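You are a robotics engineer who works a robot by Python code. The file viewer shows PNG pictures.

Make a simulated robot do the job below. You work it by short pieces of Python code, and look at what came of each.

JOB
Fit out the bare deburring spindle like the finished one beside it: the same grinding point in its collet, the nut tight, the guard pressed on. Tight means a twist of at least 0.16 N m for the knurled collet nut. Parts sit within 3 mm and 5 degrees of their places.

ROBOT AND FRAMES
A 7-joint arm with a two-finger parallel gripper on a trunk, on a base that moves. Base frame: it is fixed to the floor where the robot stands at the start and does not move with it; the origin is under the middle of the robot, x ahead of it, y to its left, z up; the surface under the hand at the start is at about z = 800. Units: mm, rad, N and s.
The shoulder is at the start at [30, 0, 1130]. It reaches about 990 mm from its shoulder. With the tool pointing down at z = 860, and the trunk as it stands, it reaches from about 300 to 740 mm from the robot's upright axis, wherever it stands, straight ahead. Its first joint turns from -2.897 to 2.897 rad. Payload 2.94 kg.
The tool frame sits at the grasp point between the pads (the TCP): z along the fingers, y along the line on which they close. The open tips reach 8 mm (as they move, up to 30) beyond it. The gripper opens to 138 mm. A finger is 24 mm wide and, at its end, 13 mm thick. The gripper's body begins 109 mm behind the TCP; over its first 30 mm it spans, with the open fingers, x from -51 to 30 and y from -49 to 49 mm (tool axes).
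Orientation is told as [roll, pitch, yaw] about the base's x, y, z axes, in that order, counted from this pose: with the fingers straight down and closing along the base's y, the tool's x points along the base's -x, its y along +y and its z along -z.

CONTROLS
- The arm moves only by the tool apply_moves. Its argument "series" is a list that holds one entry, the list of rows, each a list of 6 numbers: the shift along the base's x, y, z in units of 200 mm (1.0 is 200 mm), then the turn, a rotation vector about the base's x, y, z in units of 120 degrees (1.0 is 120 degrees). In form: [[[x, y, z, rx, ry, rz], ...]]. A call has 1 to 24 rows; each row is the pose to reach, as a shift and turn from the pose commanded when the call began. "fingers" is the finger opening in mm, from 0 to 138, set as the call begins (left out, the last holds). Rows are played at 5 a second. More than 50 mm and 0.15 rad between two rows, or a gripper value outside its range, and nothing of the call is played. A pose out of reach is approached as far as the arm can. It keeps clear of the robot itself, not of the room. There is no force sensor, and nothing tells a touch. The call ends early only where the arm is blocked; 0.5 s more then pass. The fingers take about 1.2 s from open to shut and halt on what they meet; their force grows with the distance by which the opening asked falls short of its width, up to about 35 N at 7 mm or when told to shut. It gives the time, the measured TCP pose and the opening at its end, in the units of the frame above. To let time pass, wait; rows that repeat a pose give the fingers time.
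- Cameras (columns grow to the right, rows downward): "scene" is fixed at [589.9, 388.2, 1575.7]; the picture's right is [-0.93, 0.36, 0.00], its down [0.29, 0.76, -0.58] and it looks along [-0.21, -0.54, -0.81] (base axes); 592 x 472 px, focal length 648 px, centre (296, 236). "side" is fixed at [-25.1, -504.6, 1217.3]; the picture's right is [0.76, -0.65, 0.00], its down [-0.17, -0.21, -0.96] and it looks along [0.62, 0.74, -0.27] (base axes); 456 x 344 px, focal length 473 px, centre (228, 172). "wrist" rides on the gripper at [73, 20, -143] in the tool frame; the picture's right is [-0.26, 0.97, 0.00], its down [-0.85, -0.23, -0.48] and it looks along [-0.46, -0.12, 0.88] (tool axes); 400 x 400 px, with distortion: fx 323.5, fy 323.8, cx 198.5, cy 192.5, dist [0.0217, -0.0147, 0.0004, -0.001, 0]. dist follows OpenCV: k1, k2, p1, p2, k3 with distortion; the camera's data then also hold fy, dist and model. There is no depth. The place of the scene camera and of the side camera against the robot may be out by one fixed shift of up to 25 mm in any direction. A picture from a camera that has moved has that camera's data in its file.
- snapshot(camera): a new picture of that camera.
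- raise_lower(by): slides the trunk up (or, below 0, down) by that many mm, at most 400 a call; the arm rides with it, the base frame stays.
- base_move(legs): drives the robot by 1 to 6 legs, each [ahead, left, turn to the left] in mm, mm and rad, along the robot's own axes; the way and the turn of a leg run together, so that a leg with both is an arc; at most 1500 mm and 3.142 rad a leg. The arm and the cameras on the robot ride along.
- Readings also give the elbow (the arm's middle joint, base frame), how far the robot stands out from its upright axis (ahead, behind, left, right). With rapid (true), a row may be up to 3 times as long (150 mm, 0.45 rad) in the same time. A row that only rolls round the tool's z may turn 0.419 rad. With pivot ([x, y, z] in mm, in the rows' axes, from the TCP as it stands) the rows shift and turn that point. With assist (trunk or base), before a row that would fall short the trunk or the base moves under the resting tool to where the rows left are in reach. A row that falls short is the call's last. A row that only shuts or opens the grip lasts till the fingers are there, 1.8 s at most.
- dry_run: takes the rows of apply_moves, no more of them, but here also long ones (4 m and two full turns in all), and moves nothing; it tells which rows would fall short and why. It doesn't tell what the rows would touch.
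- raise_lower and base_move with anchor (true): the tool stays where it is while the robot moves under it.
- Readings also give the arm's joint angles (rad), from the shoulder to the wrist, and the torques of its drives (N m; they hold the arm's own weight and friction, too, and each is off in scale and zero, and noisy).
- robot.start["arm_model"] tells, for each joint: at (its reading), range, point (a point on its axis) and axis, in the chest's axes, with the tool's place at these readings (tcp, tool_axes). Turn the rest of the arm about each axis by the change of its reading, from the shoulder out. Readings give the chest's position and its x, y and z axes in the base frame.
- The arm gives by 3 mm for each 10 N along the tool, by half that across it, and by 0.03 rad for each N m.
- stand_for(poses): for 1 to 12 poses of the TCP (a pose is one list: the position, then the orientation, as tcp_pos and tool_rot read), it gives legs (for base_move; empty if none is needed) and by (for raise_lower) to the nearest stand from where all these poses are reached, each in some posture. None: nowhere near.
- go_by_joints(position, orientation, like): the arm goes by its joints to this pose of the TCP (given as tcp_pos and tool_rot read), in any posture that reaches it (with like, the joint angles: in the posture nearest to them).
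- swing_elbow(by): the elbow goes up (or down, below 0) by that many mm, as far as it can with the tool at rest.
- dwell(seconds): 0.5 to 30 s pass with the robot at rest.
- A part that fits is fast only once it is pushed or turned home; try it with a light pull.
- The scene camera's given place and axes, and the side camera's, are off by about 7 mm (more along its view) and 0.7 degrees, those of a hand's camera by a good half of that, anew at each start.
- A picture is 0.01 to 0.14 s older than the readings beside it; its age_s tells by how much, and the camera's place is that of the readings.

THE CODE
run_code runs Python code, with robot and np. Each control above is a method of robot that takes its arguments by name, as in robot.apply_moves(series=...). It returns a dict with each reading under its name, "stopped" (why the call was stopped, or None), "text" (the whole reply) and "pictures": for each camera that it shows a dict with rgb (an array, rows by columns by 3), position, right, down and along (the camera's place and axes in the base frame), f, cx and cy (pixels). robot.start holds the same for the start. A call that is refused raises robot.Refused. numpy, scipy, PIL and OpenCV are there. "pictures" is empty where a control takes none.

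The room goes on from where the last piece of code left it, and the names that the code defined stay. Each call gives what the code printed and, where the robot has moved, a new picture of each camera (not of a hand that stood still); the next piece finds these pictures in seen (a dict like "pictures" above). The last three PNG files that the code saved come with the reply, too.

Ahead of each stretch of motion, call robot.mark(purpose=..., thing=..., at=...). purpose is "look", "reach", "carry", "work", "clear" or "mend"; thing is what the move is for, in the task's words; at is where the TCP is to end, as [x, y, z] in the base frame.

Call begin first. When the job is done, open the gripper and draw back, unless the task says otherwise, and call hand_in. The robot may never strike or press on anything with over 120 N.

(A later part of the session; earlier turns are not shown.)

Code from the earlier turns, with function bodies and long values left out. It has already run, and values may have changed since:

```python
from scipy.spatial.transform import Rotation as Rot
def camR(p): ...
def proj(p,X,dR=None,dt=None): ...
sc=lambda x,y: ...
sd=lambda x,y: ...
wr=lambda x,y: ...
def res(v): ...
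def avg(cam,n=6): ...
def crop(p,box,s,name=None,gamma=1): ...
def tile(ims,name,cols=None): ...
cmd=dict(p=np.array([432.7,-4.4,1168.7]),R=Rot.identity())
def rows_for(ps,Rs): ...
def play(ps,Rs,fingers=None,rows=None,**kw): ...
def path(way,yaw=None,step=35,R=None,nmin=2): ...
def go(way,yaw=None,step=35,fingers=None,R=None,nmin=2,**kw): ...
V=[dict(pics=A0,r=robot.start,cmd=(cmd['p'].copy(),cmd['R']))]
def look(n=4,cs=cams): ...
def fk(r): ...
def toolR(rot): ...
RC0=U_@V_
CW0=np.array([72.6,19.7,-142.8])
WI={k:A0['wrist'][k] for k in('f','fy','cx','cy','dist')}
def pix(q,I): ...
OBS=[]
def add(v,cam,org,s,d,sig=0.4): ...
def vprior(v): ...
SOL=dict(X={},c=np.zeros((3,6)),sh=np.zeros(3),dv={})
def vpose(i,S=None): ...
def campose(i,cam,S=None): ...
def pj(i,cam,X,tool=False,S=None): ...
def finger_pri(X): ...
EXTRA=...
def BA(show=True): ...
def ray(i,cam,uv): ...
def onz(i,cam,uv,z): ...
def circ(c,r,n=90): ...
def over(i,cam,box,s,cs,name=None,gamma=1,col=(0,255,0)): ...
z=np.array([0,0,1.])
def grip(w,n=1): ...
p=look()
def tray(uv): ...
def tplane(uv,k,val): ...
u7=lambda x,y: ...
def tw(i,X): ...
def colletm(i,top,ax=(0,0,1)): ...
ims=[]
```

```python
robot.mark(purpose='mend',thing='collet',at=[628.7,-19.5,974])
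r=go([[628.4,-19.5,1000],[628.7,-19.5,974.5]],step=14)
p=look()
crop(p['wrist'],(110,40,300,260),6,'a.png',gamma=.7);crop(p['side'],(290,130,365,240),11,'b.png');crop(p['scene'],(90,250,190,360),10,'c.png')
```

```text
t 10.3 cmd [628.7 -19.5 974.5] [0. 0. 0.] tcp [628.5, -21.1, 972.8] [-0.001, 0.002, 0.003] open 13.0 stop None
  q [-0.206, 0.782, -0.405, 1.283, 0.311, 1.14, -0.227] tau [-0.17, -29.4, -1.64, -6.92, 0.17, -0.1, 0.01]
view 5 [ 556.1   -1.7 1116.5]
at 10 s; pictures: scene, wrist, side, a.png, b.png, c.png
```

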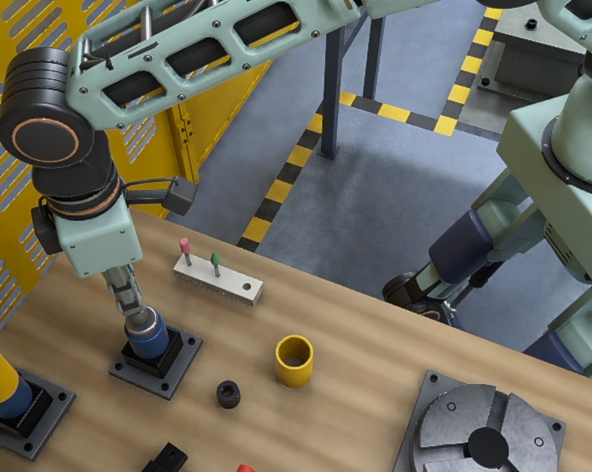

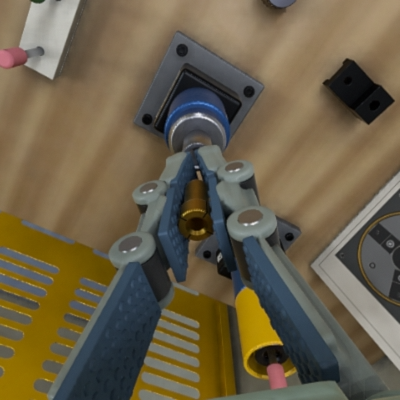

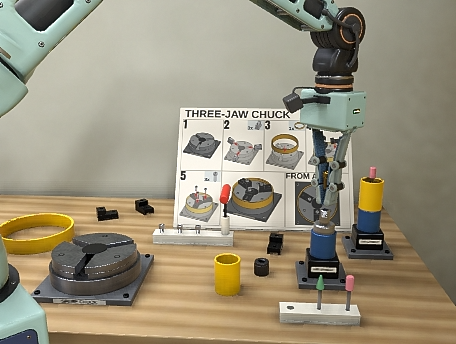

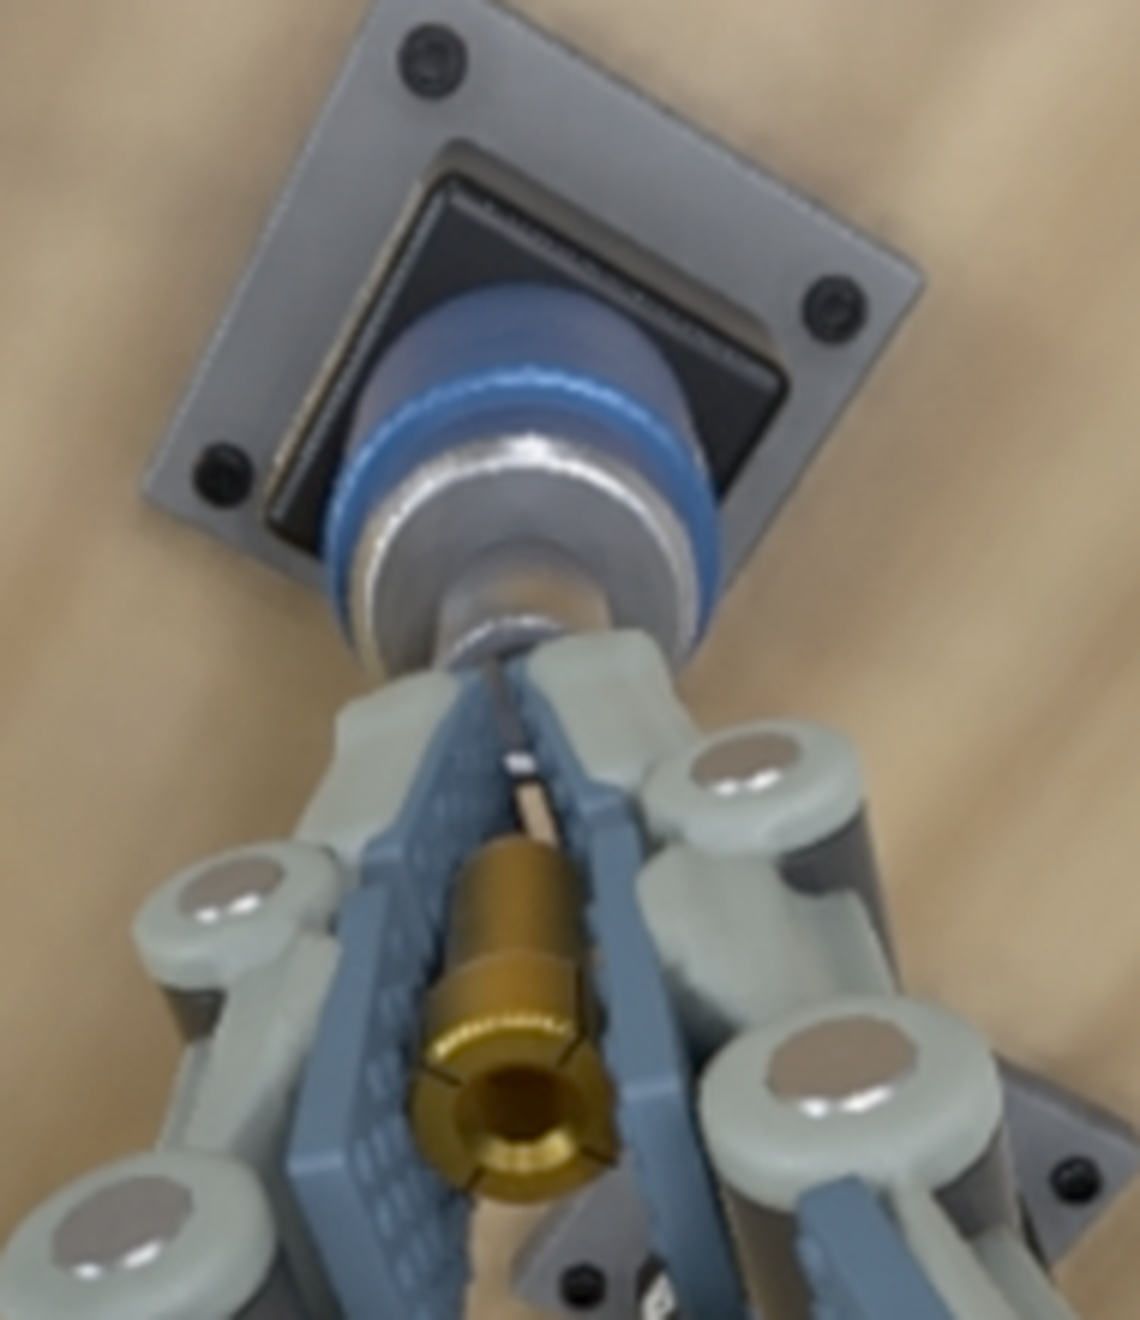

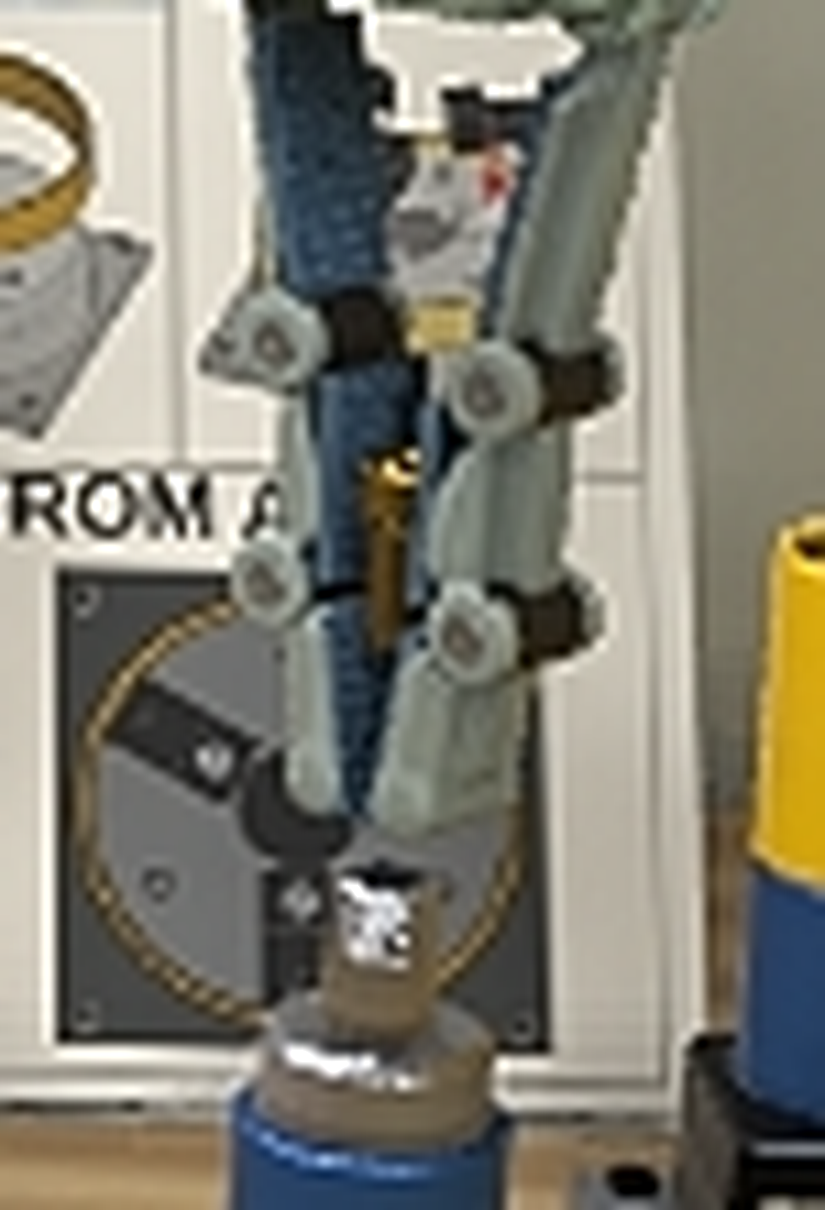

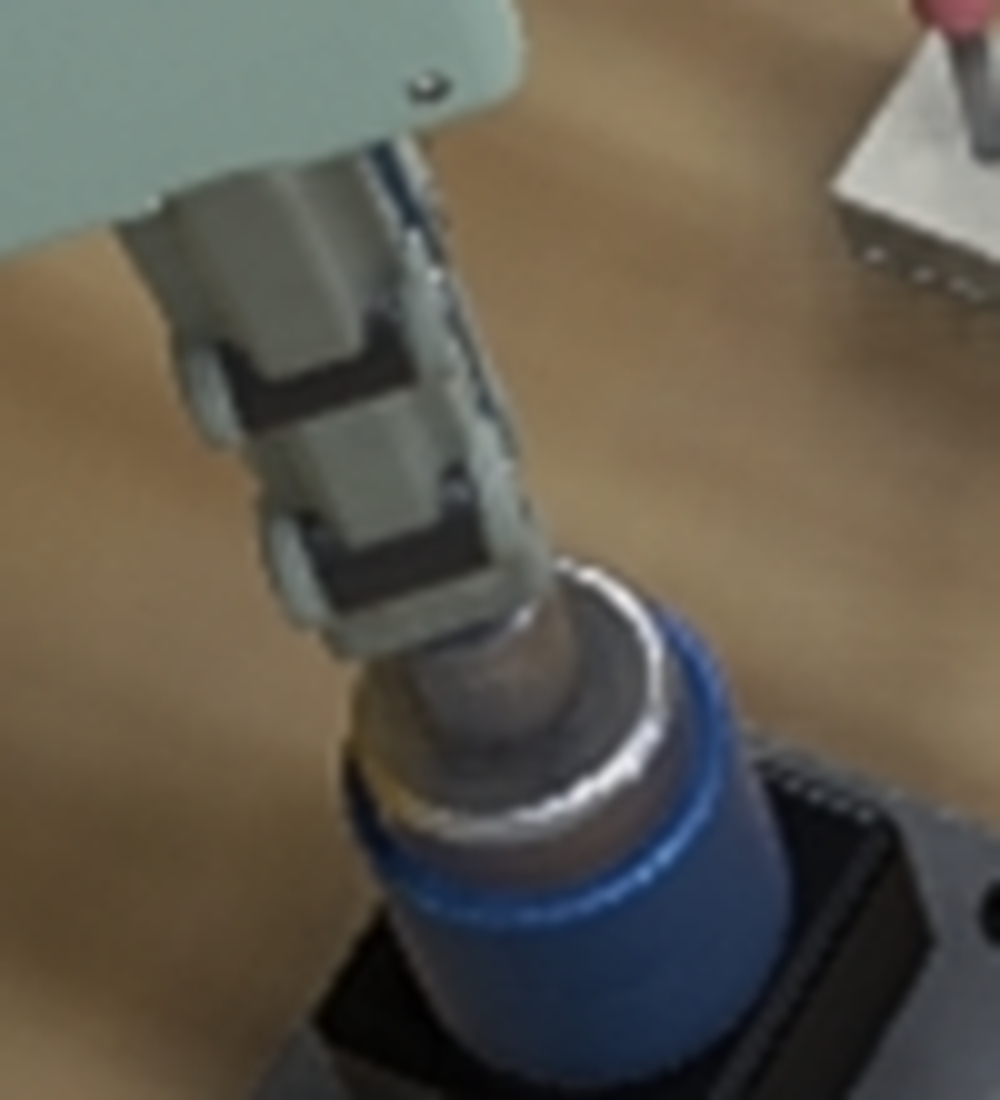

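```python
add(5,'wrist',(110,40),6,dict(b1=(433,62),b2=(834,310),b3=(222,475),f2=(1076,1180),f3=(581,1285)),.3)
add(5,'side',(290,130),11,dict(T13_p2=(270,342),T13_p1=(259,578),T13_m2=(483,394),T13_m1=(459,636)),.4)
add(5,'wrist',(110,40),6,dict(T13_m1=(232,890),T13_p1=(746,764),T13_m2=(123,1224),T13_p2=(843,1061)),.4)
BA(['spin','b1','b2','b3'])
S_=SOL['X']['spin']
def spm(c): 
    c=np.array(c); return [circ(c,6.6,30),circ(c-.8*z,9,40),circ(c-22*z,9,40),circ(c-23*z,18,60),circ(c-35*z,21,60)]
tile([over(4,'wrist',(165,80,235,150),9,spm(S_),gamma=.7),over(5,'wrist',(160,90,235,180),8,spm(S_),gamma=.7),over(0,'scene',(118,295,172,350),11,spm(S_),gamma=.7),over(5,'side',(305,140,345,240),7,spm(S_)+colletm(5,[3,0,-33])+[np.array([S_+z*k for k in range(0,80,2)])],gamma=.7)],'a.png',2)
print('collet top',tw(5,[3,0,-33]),'bottom',tw(5,[3,0,-1]), 'ray',tplane((110+517/6,40+1117/6),1,0),tplane((110+517/6,40+1117/6),0,3))
```

```text
spin [625.54 -20.16 936.05] [0.56 0.38 1.31]
b1 [577.8  -20.64 813.45] [0.53 0.39 1.06]
b2 [625.79  27.76 813.46] [0.57 0.43 1.06]
b3 [626.04 -68.7  813.45] [0.56 0.41 1.06]
[[-0.0077 -0.     -0.0012 -1.3745 -3.5013  0.264 ]
 [ 0.002   0.0113  0.0014  0.6882  2.0824  1.2208]
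 [-0.0062  0.0039 -0.0007  0.3402 -0.7098  5.1913]] [-3.9 -7.7  9.1] rms 0.48009567844478457
2 [482.97 -69.37 878.92] cmd [483.8 -69.5 880. ] [ 0.0001  0.0001  0.0003 -0.5888  0.275  -0.202 ]
3 [484.71 -70.59 856.91] cmd [485.  -70.3 857.3] [0.0001 0.0003 0.0001 0.0477 0.1142 0.3644]
4 [ 626.33  -20.88 1027.42] cmd [ 626.3  -20.  1028. ] [ 0.0001  0.0002  0.      0.0762 -0.0867 -0.087 ]
5 [628.48 -20.38 973.9 ] cmd [628.7 -19.5 974.5] [-0.0002 -0.0005  0.0002  0.0408  0.1034  0.0126]
collet top [ 625.5157234   -20.3537221  1006.90749796] bottom [625.48348705 -20.38752348 974.90753204] ray [  3.98109771   0.         -34.19826015] [  3.          -0.27017824 -32.72701421]
at 10 s; pictures: a.png
```

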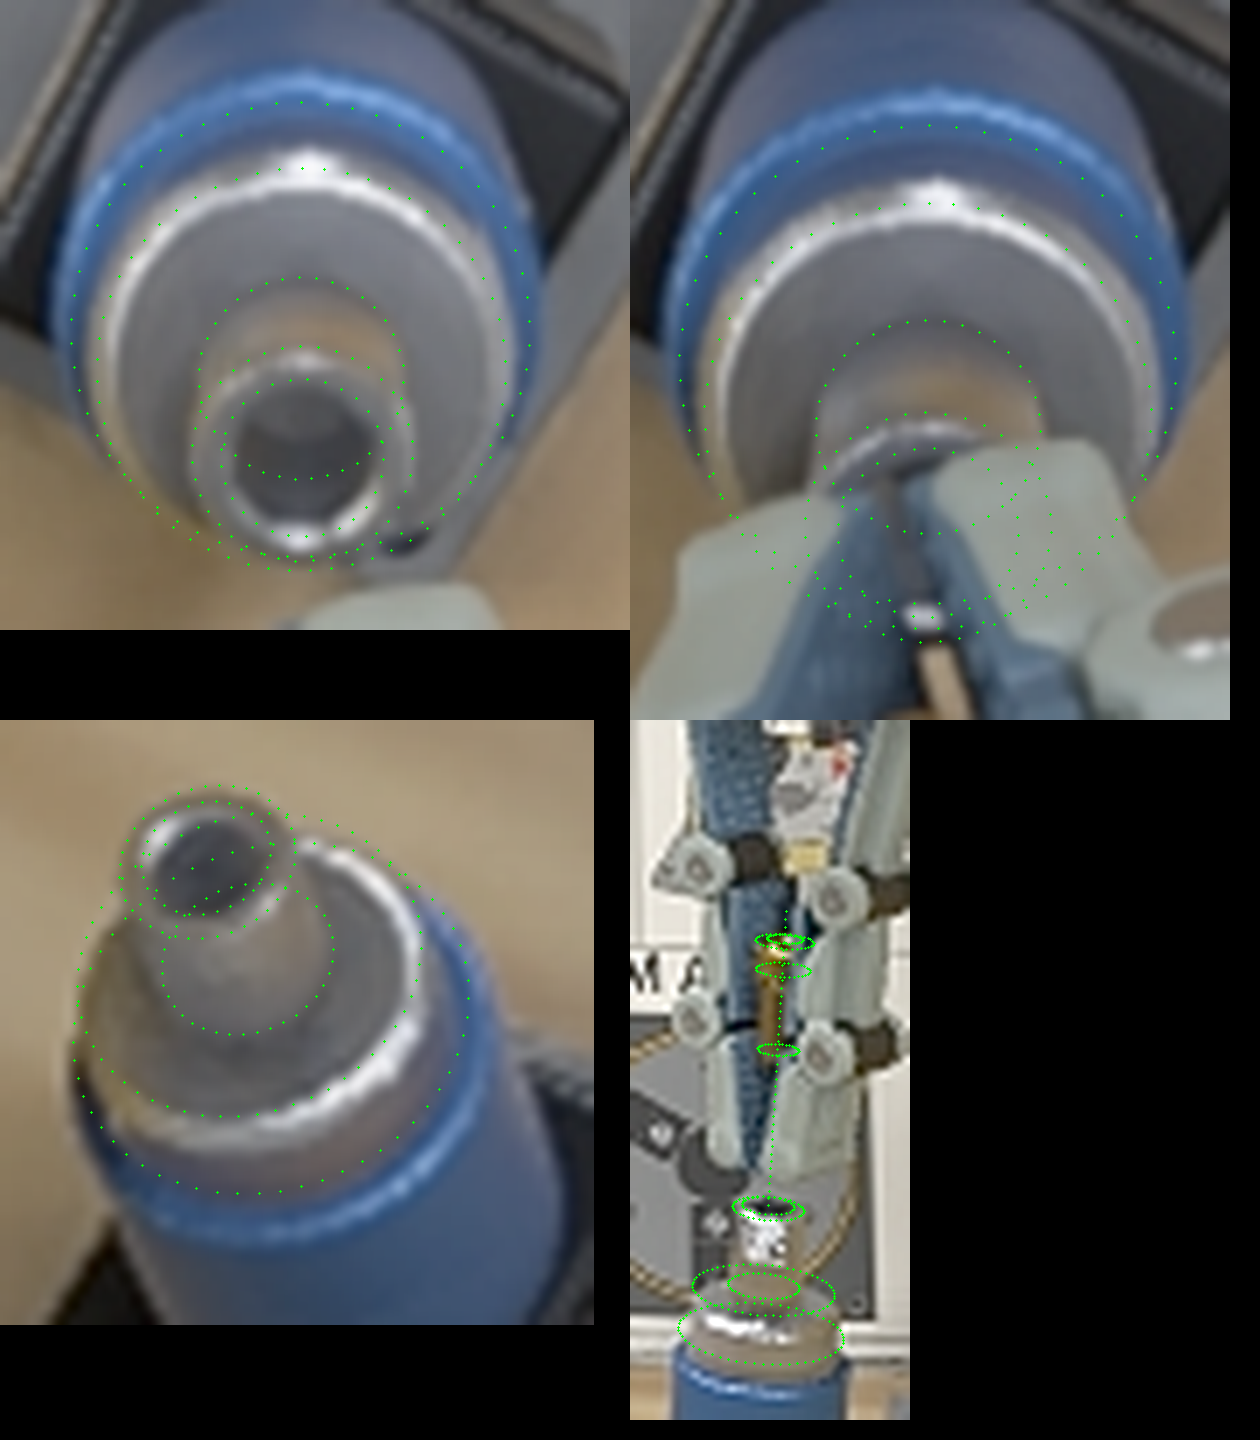

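```python
robot.mark(purpose='mend',thing='collet',at=[628.7,-19.5,974.5])
r=grip(12.8,3)
p=look()
crop(p['wrist'],(110,80,300,270),6,'a.png',gamma=.7);crop(p['side'],(290,130,365,240),11,'b.png')
```

```text
t 11.0 cmd [628.7 -19.5 974.5] [0. 0. 0.] tcp [628.5, -21.1, 972.9] [-0.001, 0.0, 0.003] open 13.0 stop None
  q [-0.206, 0.782, -0.405, 1.283, 0.311, 1.138, -0.227] tau [-0.31, -29.4, -1.9, -7.06, 0.09, 0.02, 0.04]
view 6 [ 556.    -1.7 1116.6]
at 11 s; pictures: scene, wrist, side, a.png, b.png
```

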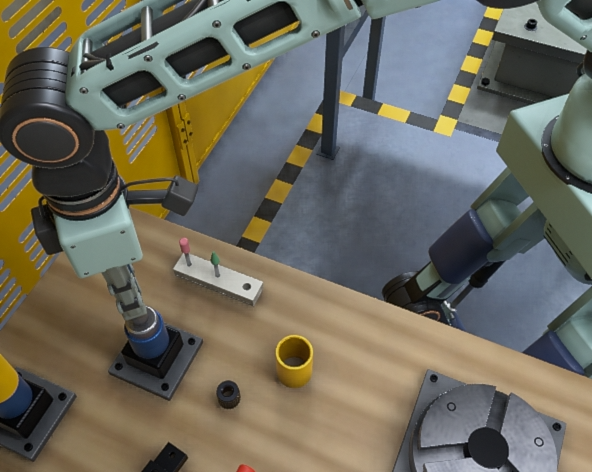

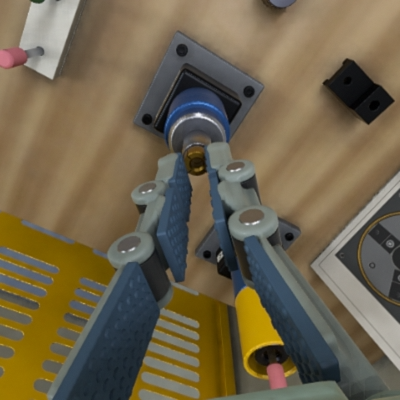

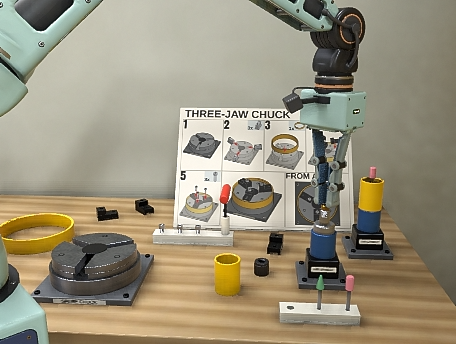

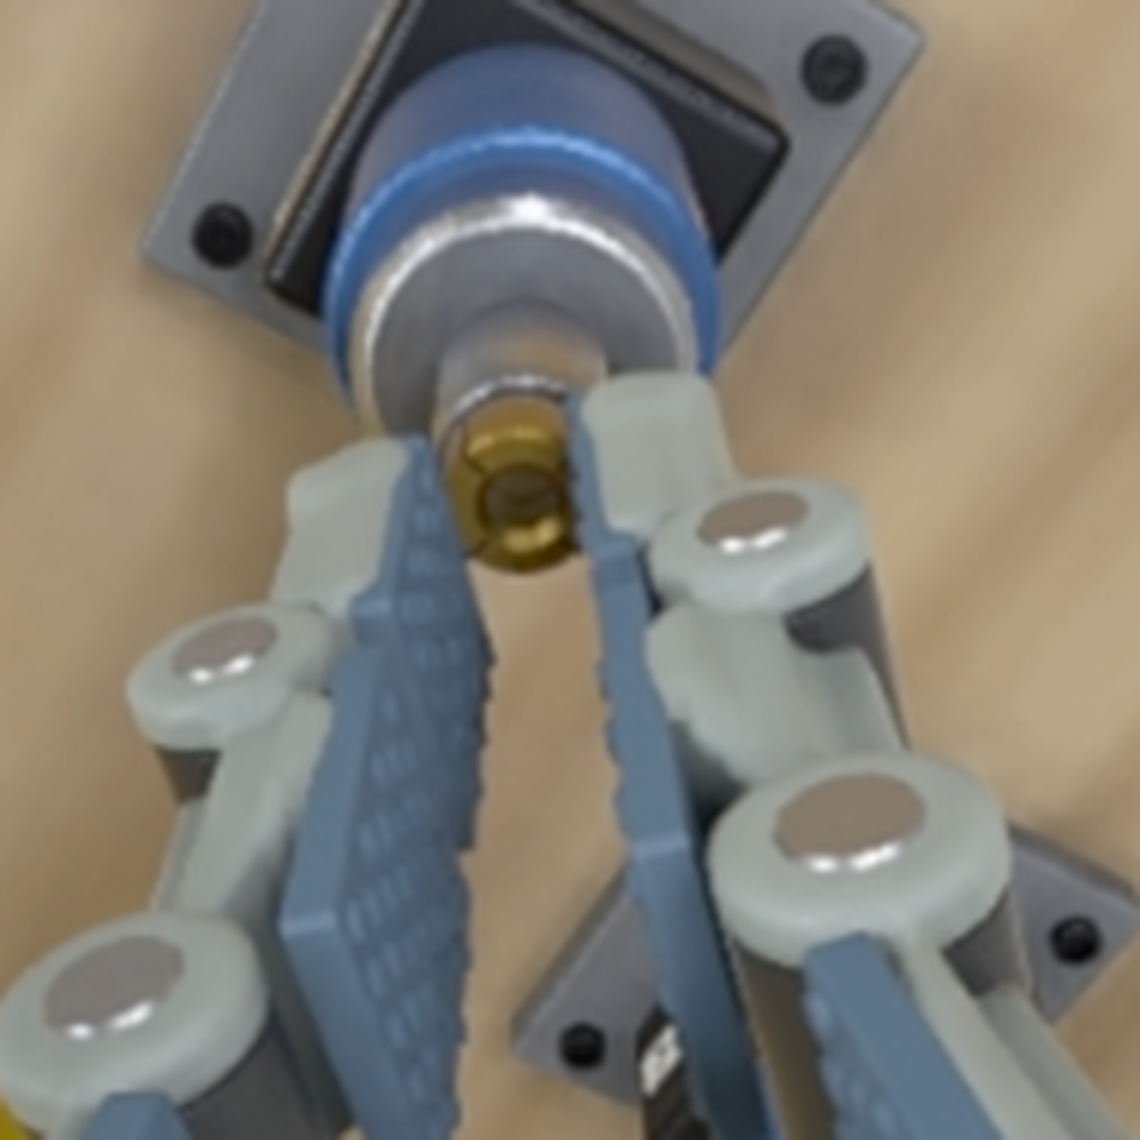

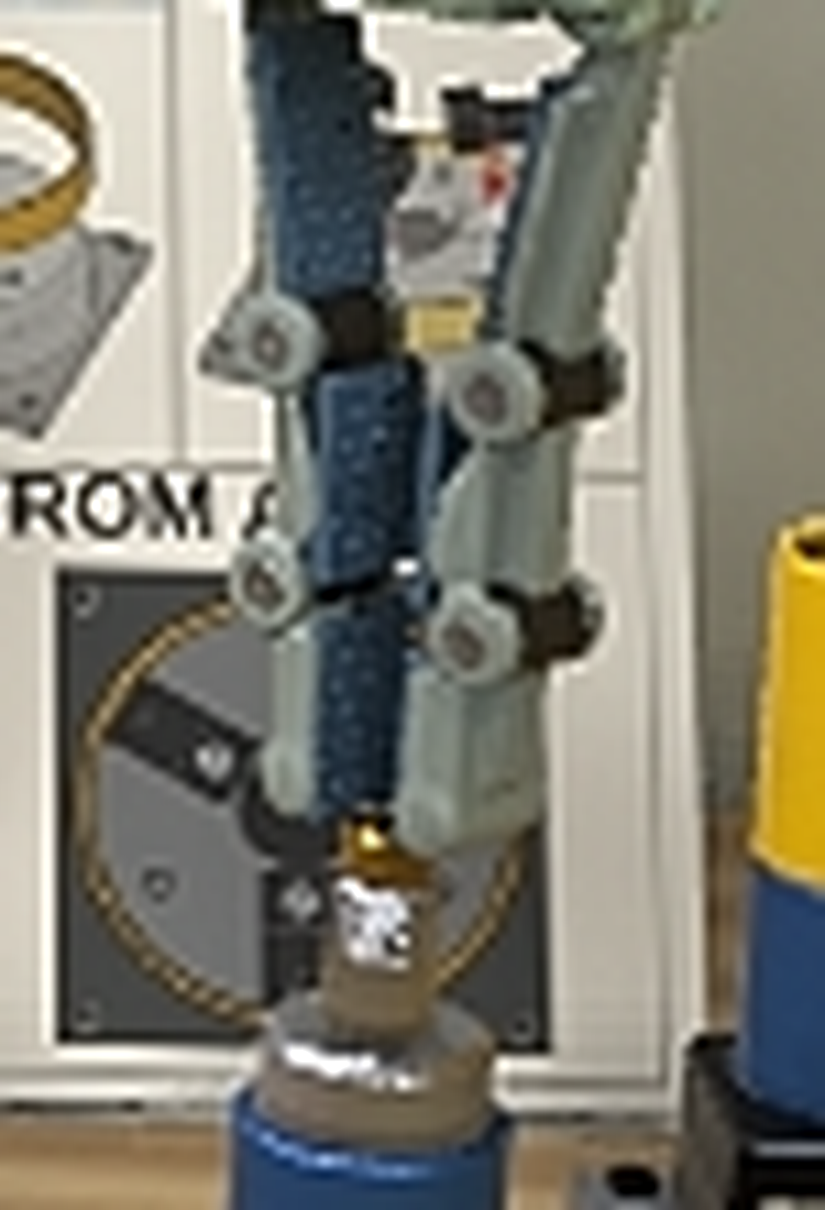

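```python
add(6,'wrist',(110,80),6,dict(b2=(833,69),b3=(222,235),f2=(1076,939),f3=(581,1045)),.3)
BA(['spin','nut','guard'])
S_=SOL['X']['spin']
for zz in(944,945,946,947,948): print(zz,onz(6,'wrist',(110+523/6,80+503/6),zz).round(2))
N_=SOL['X']['nut']
def nutm(c,H=22): c=np.array(c); return [circ(c,6.6,30),circ(c,12.3,40),circ(c-3*z,13,40),circ(c-H*z,13,40)]
cm=lambda t:[circ(np.r_[S_[:2],t-h],r,36) for h,r in((0,4.4),(.6,7.15),(10.5,7.0))]
tile([over(6,'wrist',(175,135,220,185),12,cm(946),gamma=.7),over(6,'side',(310,196,338,226),20,cm(946),gamma=.7),over(1,'wrist',(312,115,358,160),13,nutm(N_),gamma=.6),over(0,'side',(247,252,275,282),20,nutm(N_),gamma=.6),over(0,'scene',(212,378,244,412),18,nutm(N_),gamma=.6)],'a.png',3)
```

```text
spin [625.56 -20.19 936.06] [0.54 0.36 1.31]
nut [554.22  65.35 825.64] [0.63 0.51 1.24]
guard [464.86  61.8  859.48] [0.53 0.47 1.12]
[[-0.0077 -0.0001 -0.0011 -1.3317 -3.519   0.2769]
 [ 0.002   0.0115  0.0013  0.6369  2.1032  1.2089]
 [-0.0063  0.0039 -0.0005  0.3556 -0.702   5.2006]] [-4.  -7.6  9.1] rms 0.4732390459809726
3 [484.72 -70.61 856.92] cmd [485.  -70.3 857.3] [0.0001 0.0003 0.0001 0.0652 0.0979 0.3712]
4 [ 626.35  -20.91 1027.44] cmd [ 626.3  -20.  1028. ] [ 0.      0.0002  0.      0.0929 -0.1129 -0.0701]
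5 [628.5  -20.41 973.93] cmd [628.7 -19.5 974.5] [-0.0002 -0.0005  0.0002  0.0591  0.0739  0.043 ]
6 [628.54 -20.41 973.89] cmd [628.7 -19.5 974.5] [ 0.0001  0.0001 -0.     -0.0611  0.1023 -0.0763]
944 [626.53 -20.51 944.  ]
945 [626.11 -20.39 945.  ]
946 [625.69 -20.28 946.  ]
947 [625.26 -20.17 947.  ]
948 [624.84 -20.05 948.  ]
at 11 s; pictures: a.png
```

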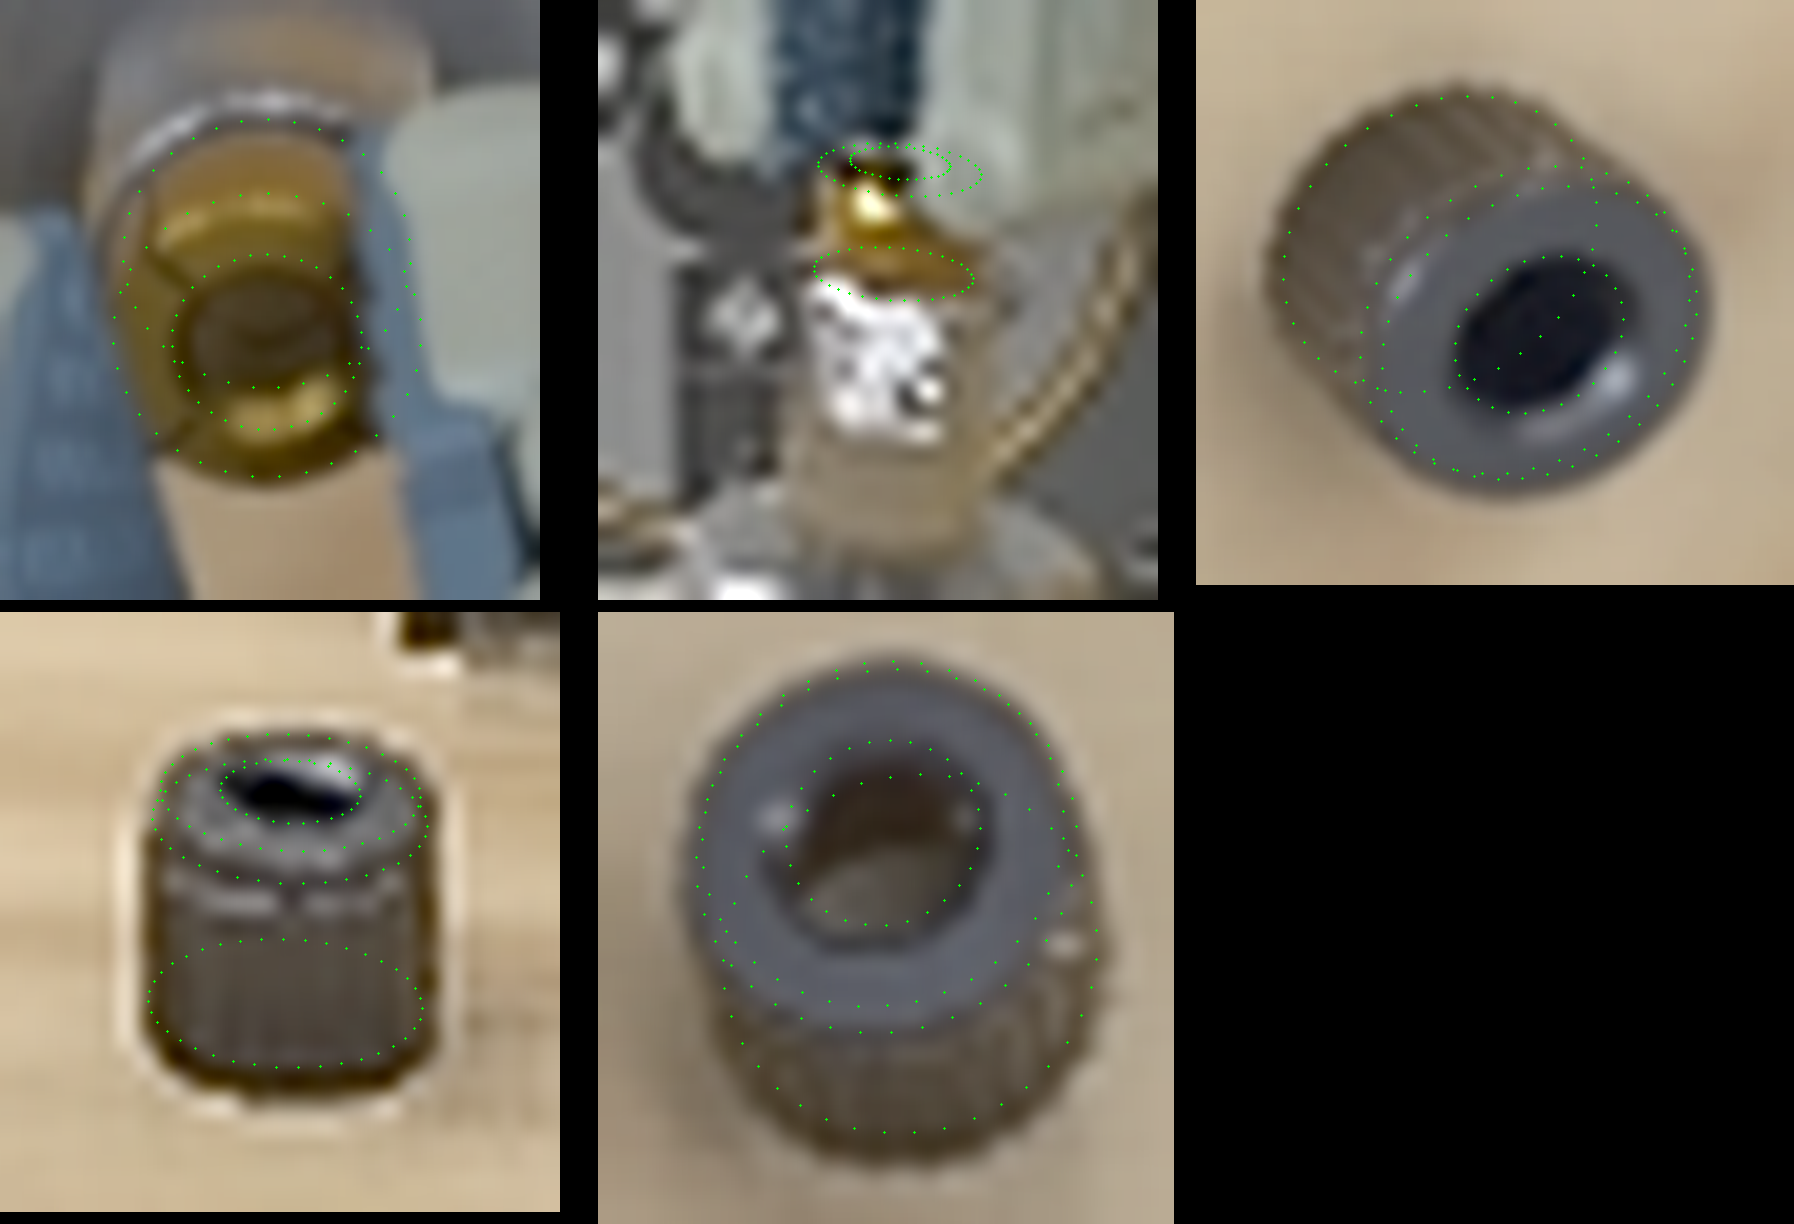

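```python
FC=(SOL['X']['f2']+SOL['X']['f3'])/2-((SOL['X']['b2']+SOL['X']['b3'])/2-S_); print(FC)
def at(c,zz): return np.r_[c[:2],zz]
def fm(c): return [circ(at(c,954.3),22.5,50),circ(at(c,954.3),19,50),circ(at(c,981.3),6.3,20),circ(at(c,959.3),6.3,20),circ(at(c,897),22.5,50),circ(at(c,949),13,30)]
tile([over(4,'wrist',(225,280,290,345),9,fm(FC),gamma=.6),over(6,'wrist',(230,325,305,400),8,fm(FC),gamma=.5),over(0,'wrist',(228,275,283,345),9,fm(FC),gamma=.6),over(0,'side',(350,160,395,235),9,fm(FC),gamma=.7),crop(V[6]['pics']['wrist'],(230,325,305,400),8,gamma=.5),crop(V[4]['pics']['wrist'],(225,280,290,345),9,gamma=.5)],'a.png',3)
```

```text
[795.33649966  -5.47918231 936.05744364]
at 11 s; pictures: a.png
```

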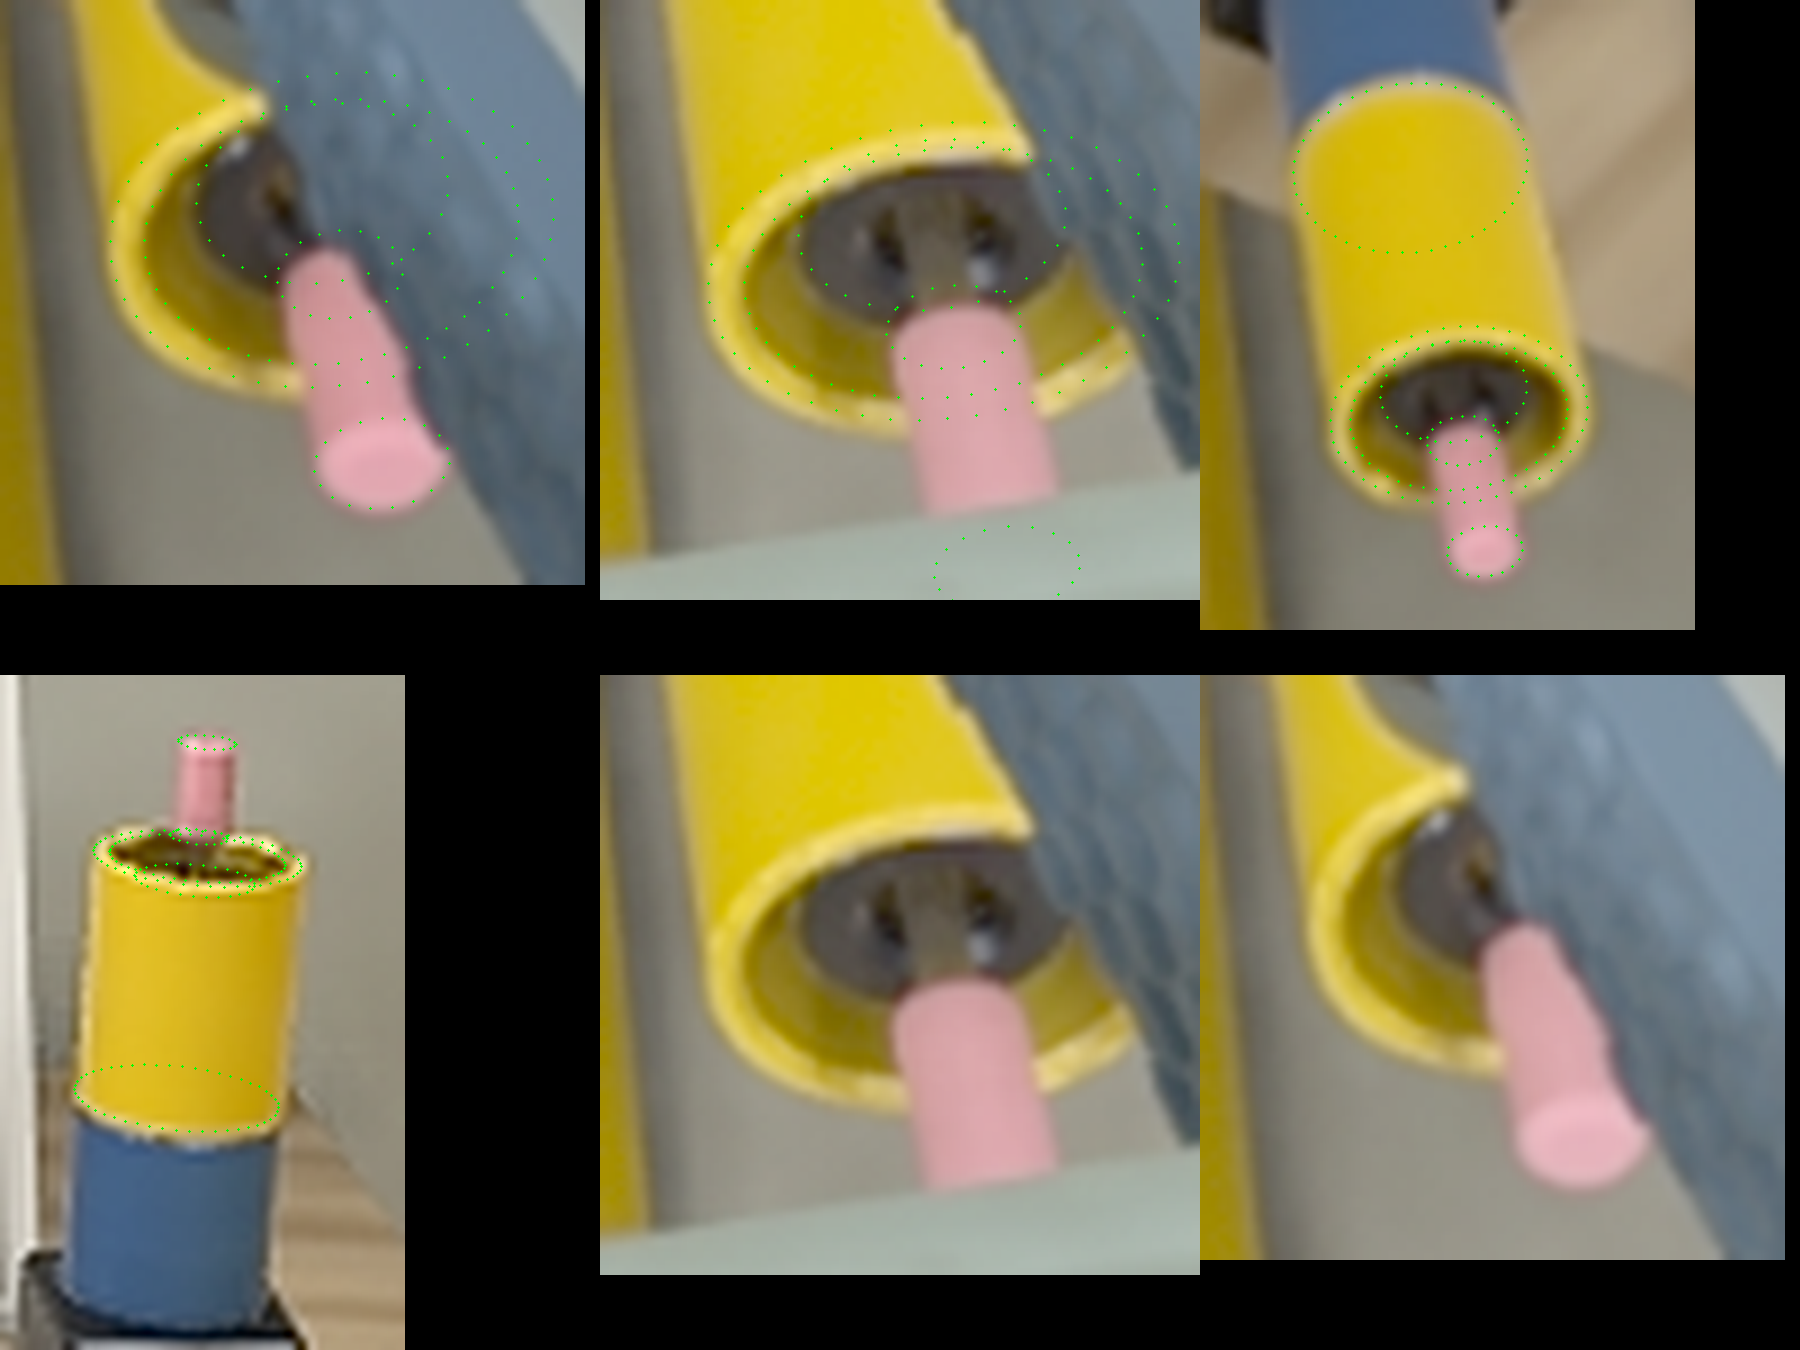

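```python
robot.mark(purpose='reach',thing='collet nut',at=[554.6,65.6,868])
ps,Rs=path([[628,-19,990],[605,10,1000],[565,55,960],[555,65.3,905],[554.7,65.6,870]],yaw=1.2,step=16)
ps=[cmd['p']]+ps; Rs=[cmd['R']]+Rs; print(len(ps))
r=play(ps,Rs,fingers=42)
p=look()
crop(p['wrist'],(0,0,400,400),3,'a.png',gamma=.8);crop(p['side'],(215,190,345,295),9,'b.png');crop(p['scene'],(105,280,285,430),7,'c.png')
```

```text
19
t 15.6 cmd [554.7  65.6 870. ] [0.  0.  1.2] tcp [553.4, 65.4, 869.3] [0.004, 0.001, 1.202] open 41.8 stop None
  q [-0.208, 0.737, -0.117, 1.662, 0.113, 0.752, -1.162] tau [-0.17, -28.03, 0.13, -5.66, 0.07, -0.06, 0.03]
view 7 [ 511.4    4.7 1011.3]
at 16 s; pictures: scene, wrist, side, a.png, b.png, c.png
```

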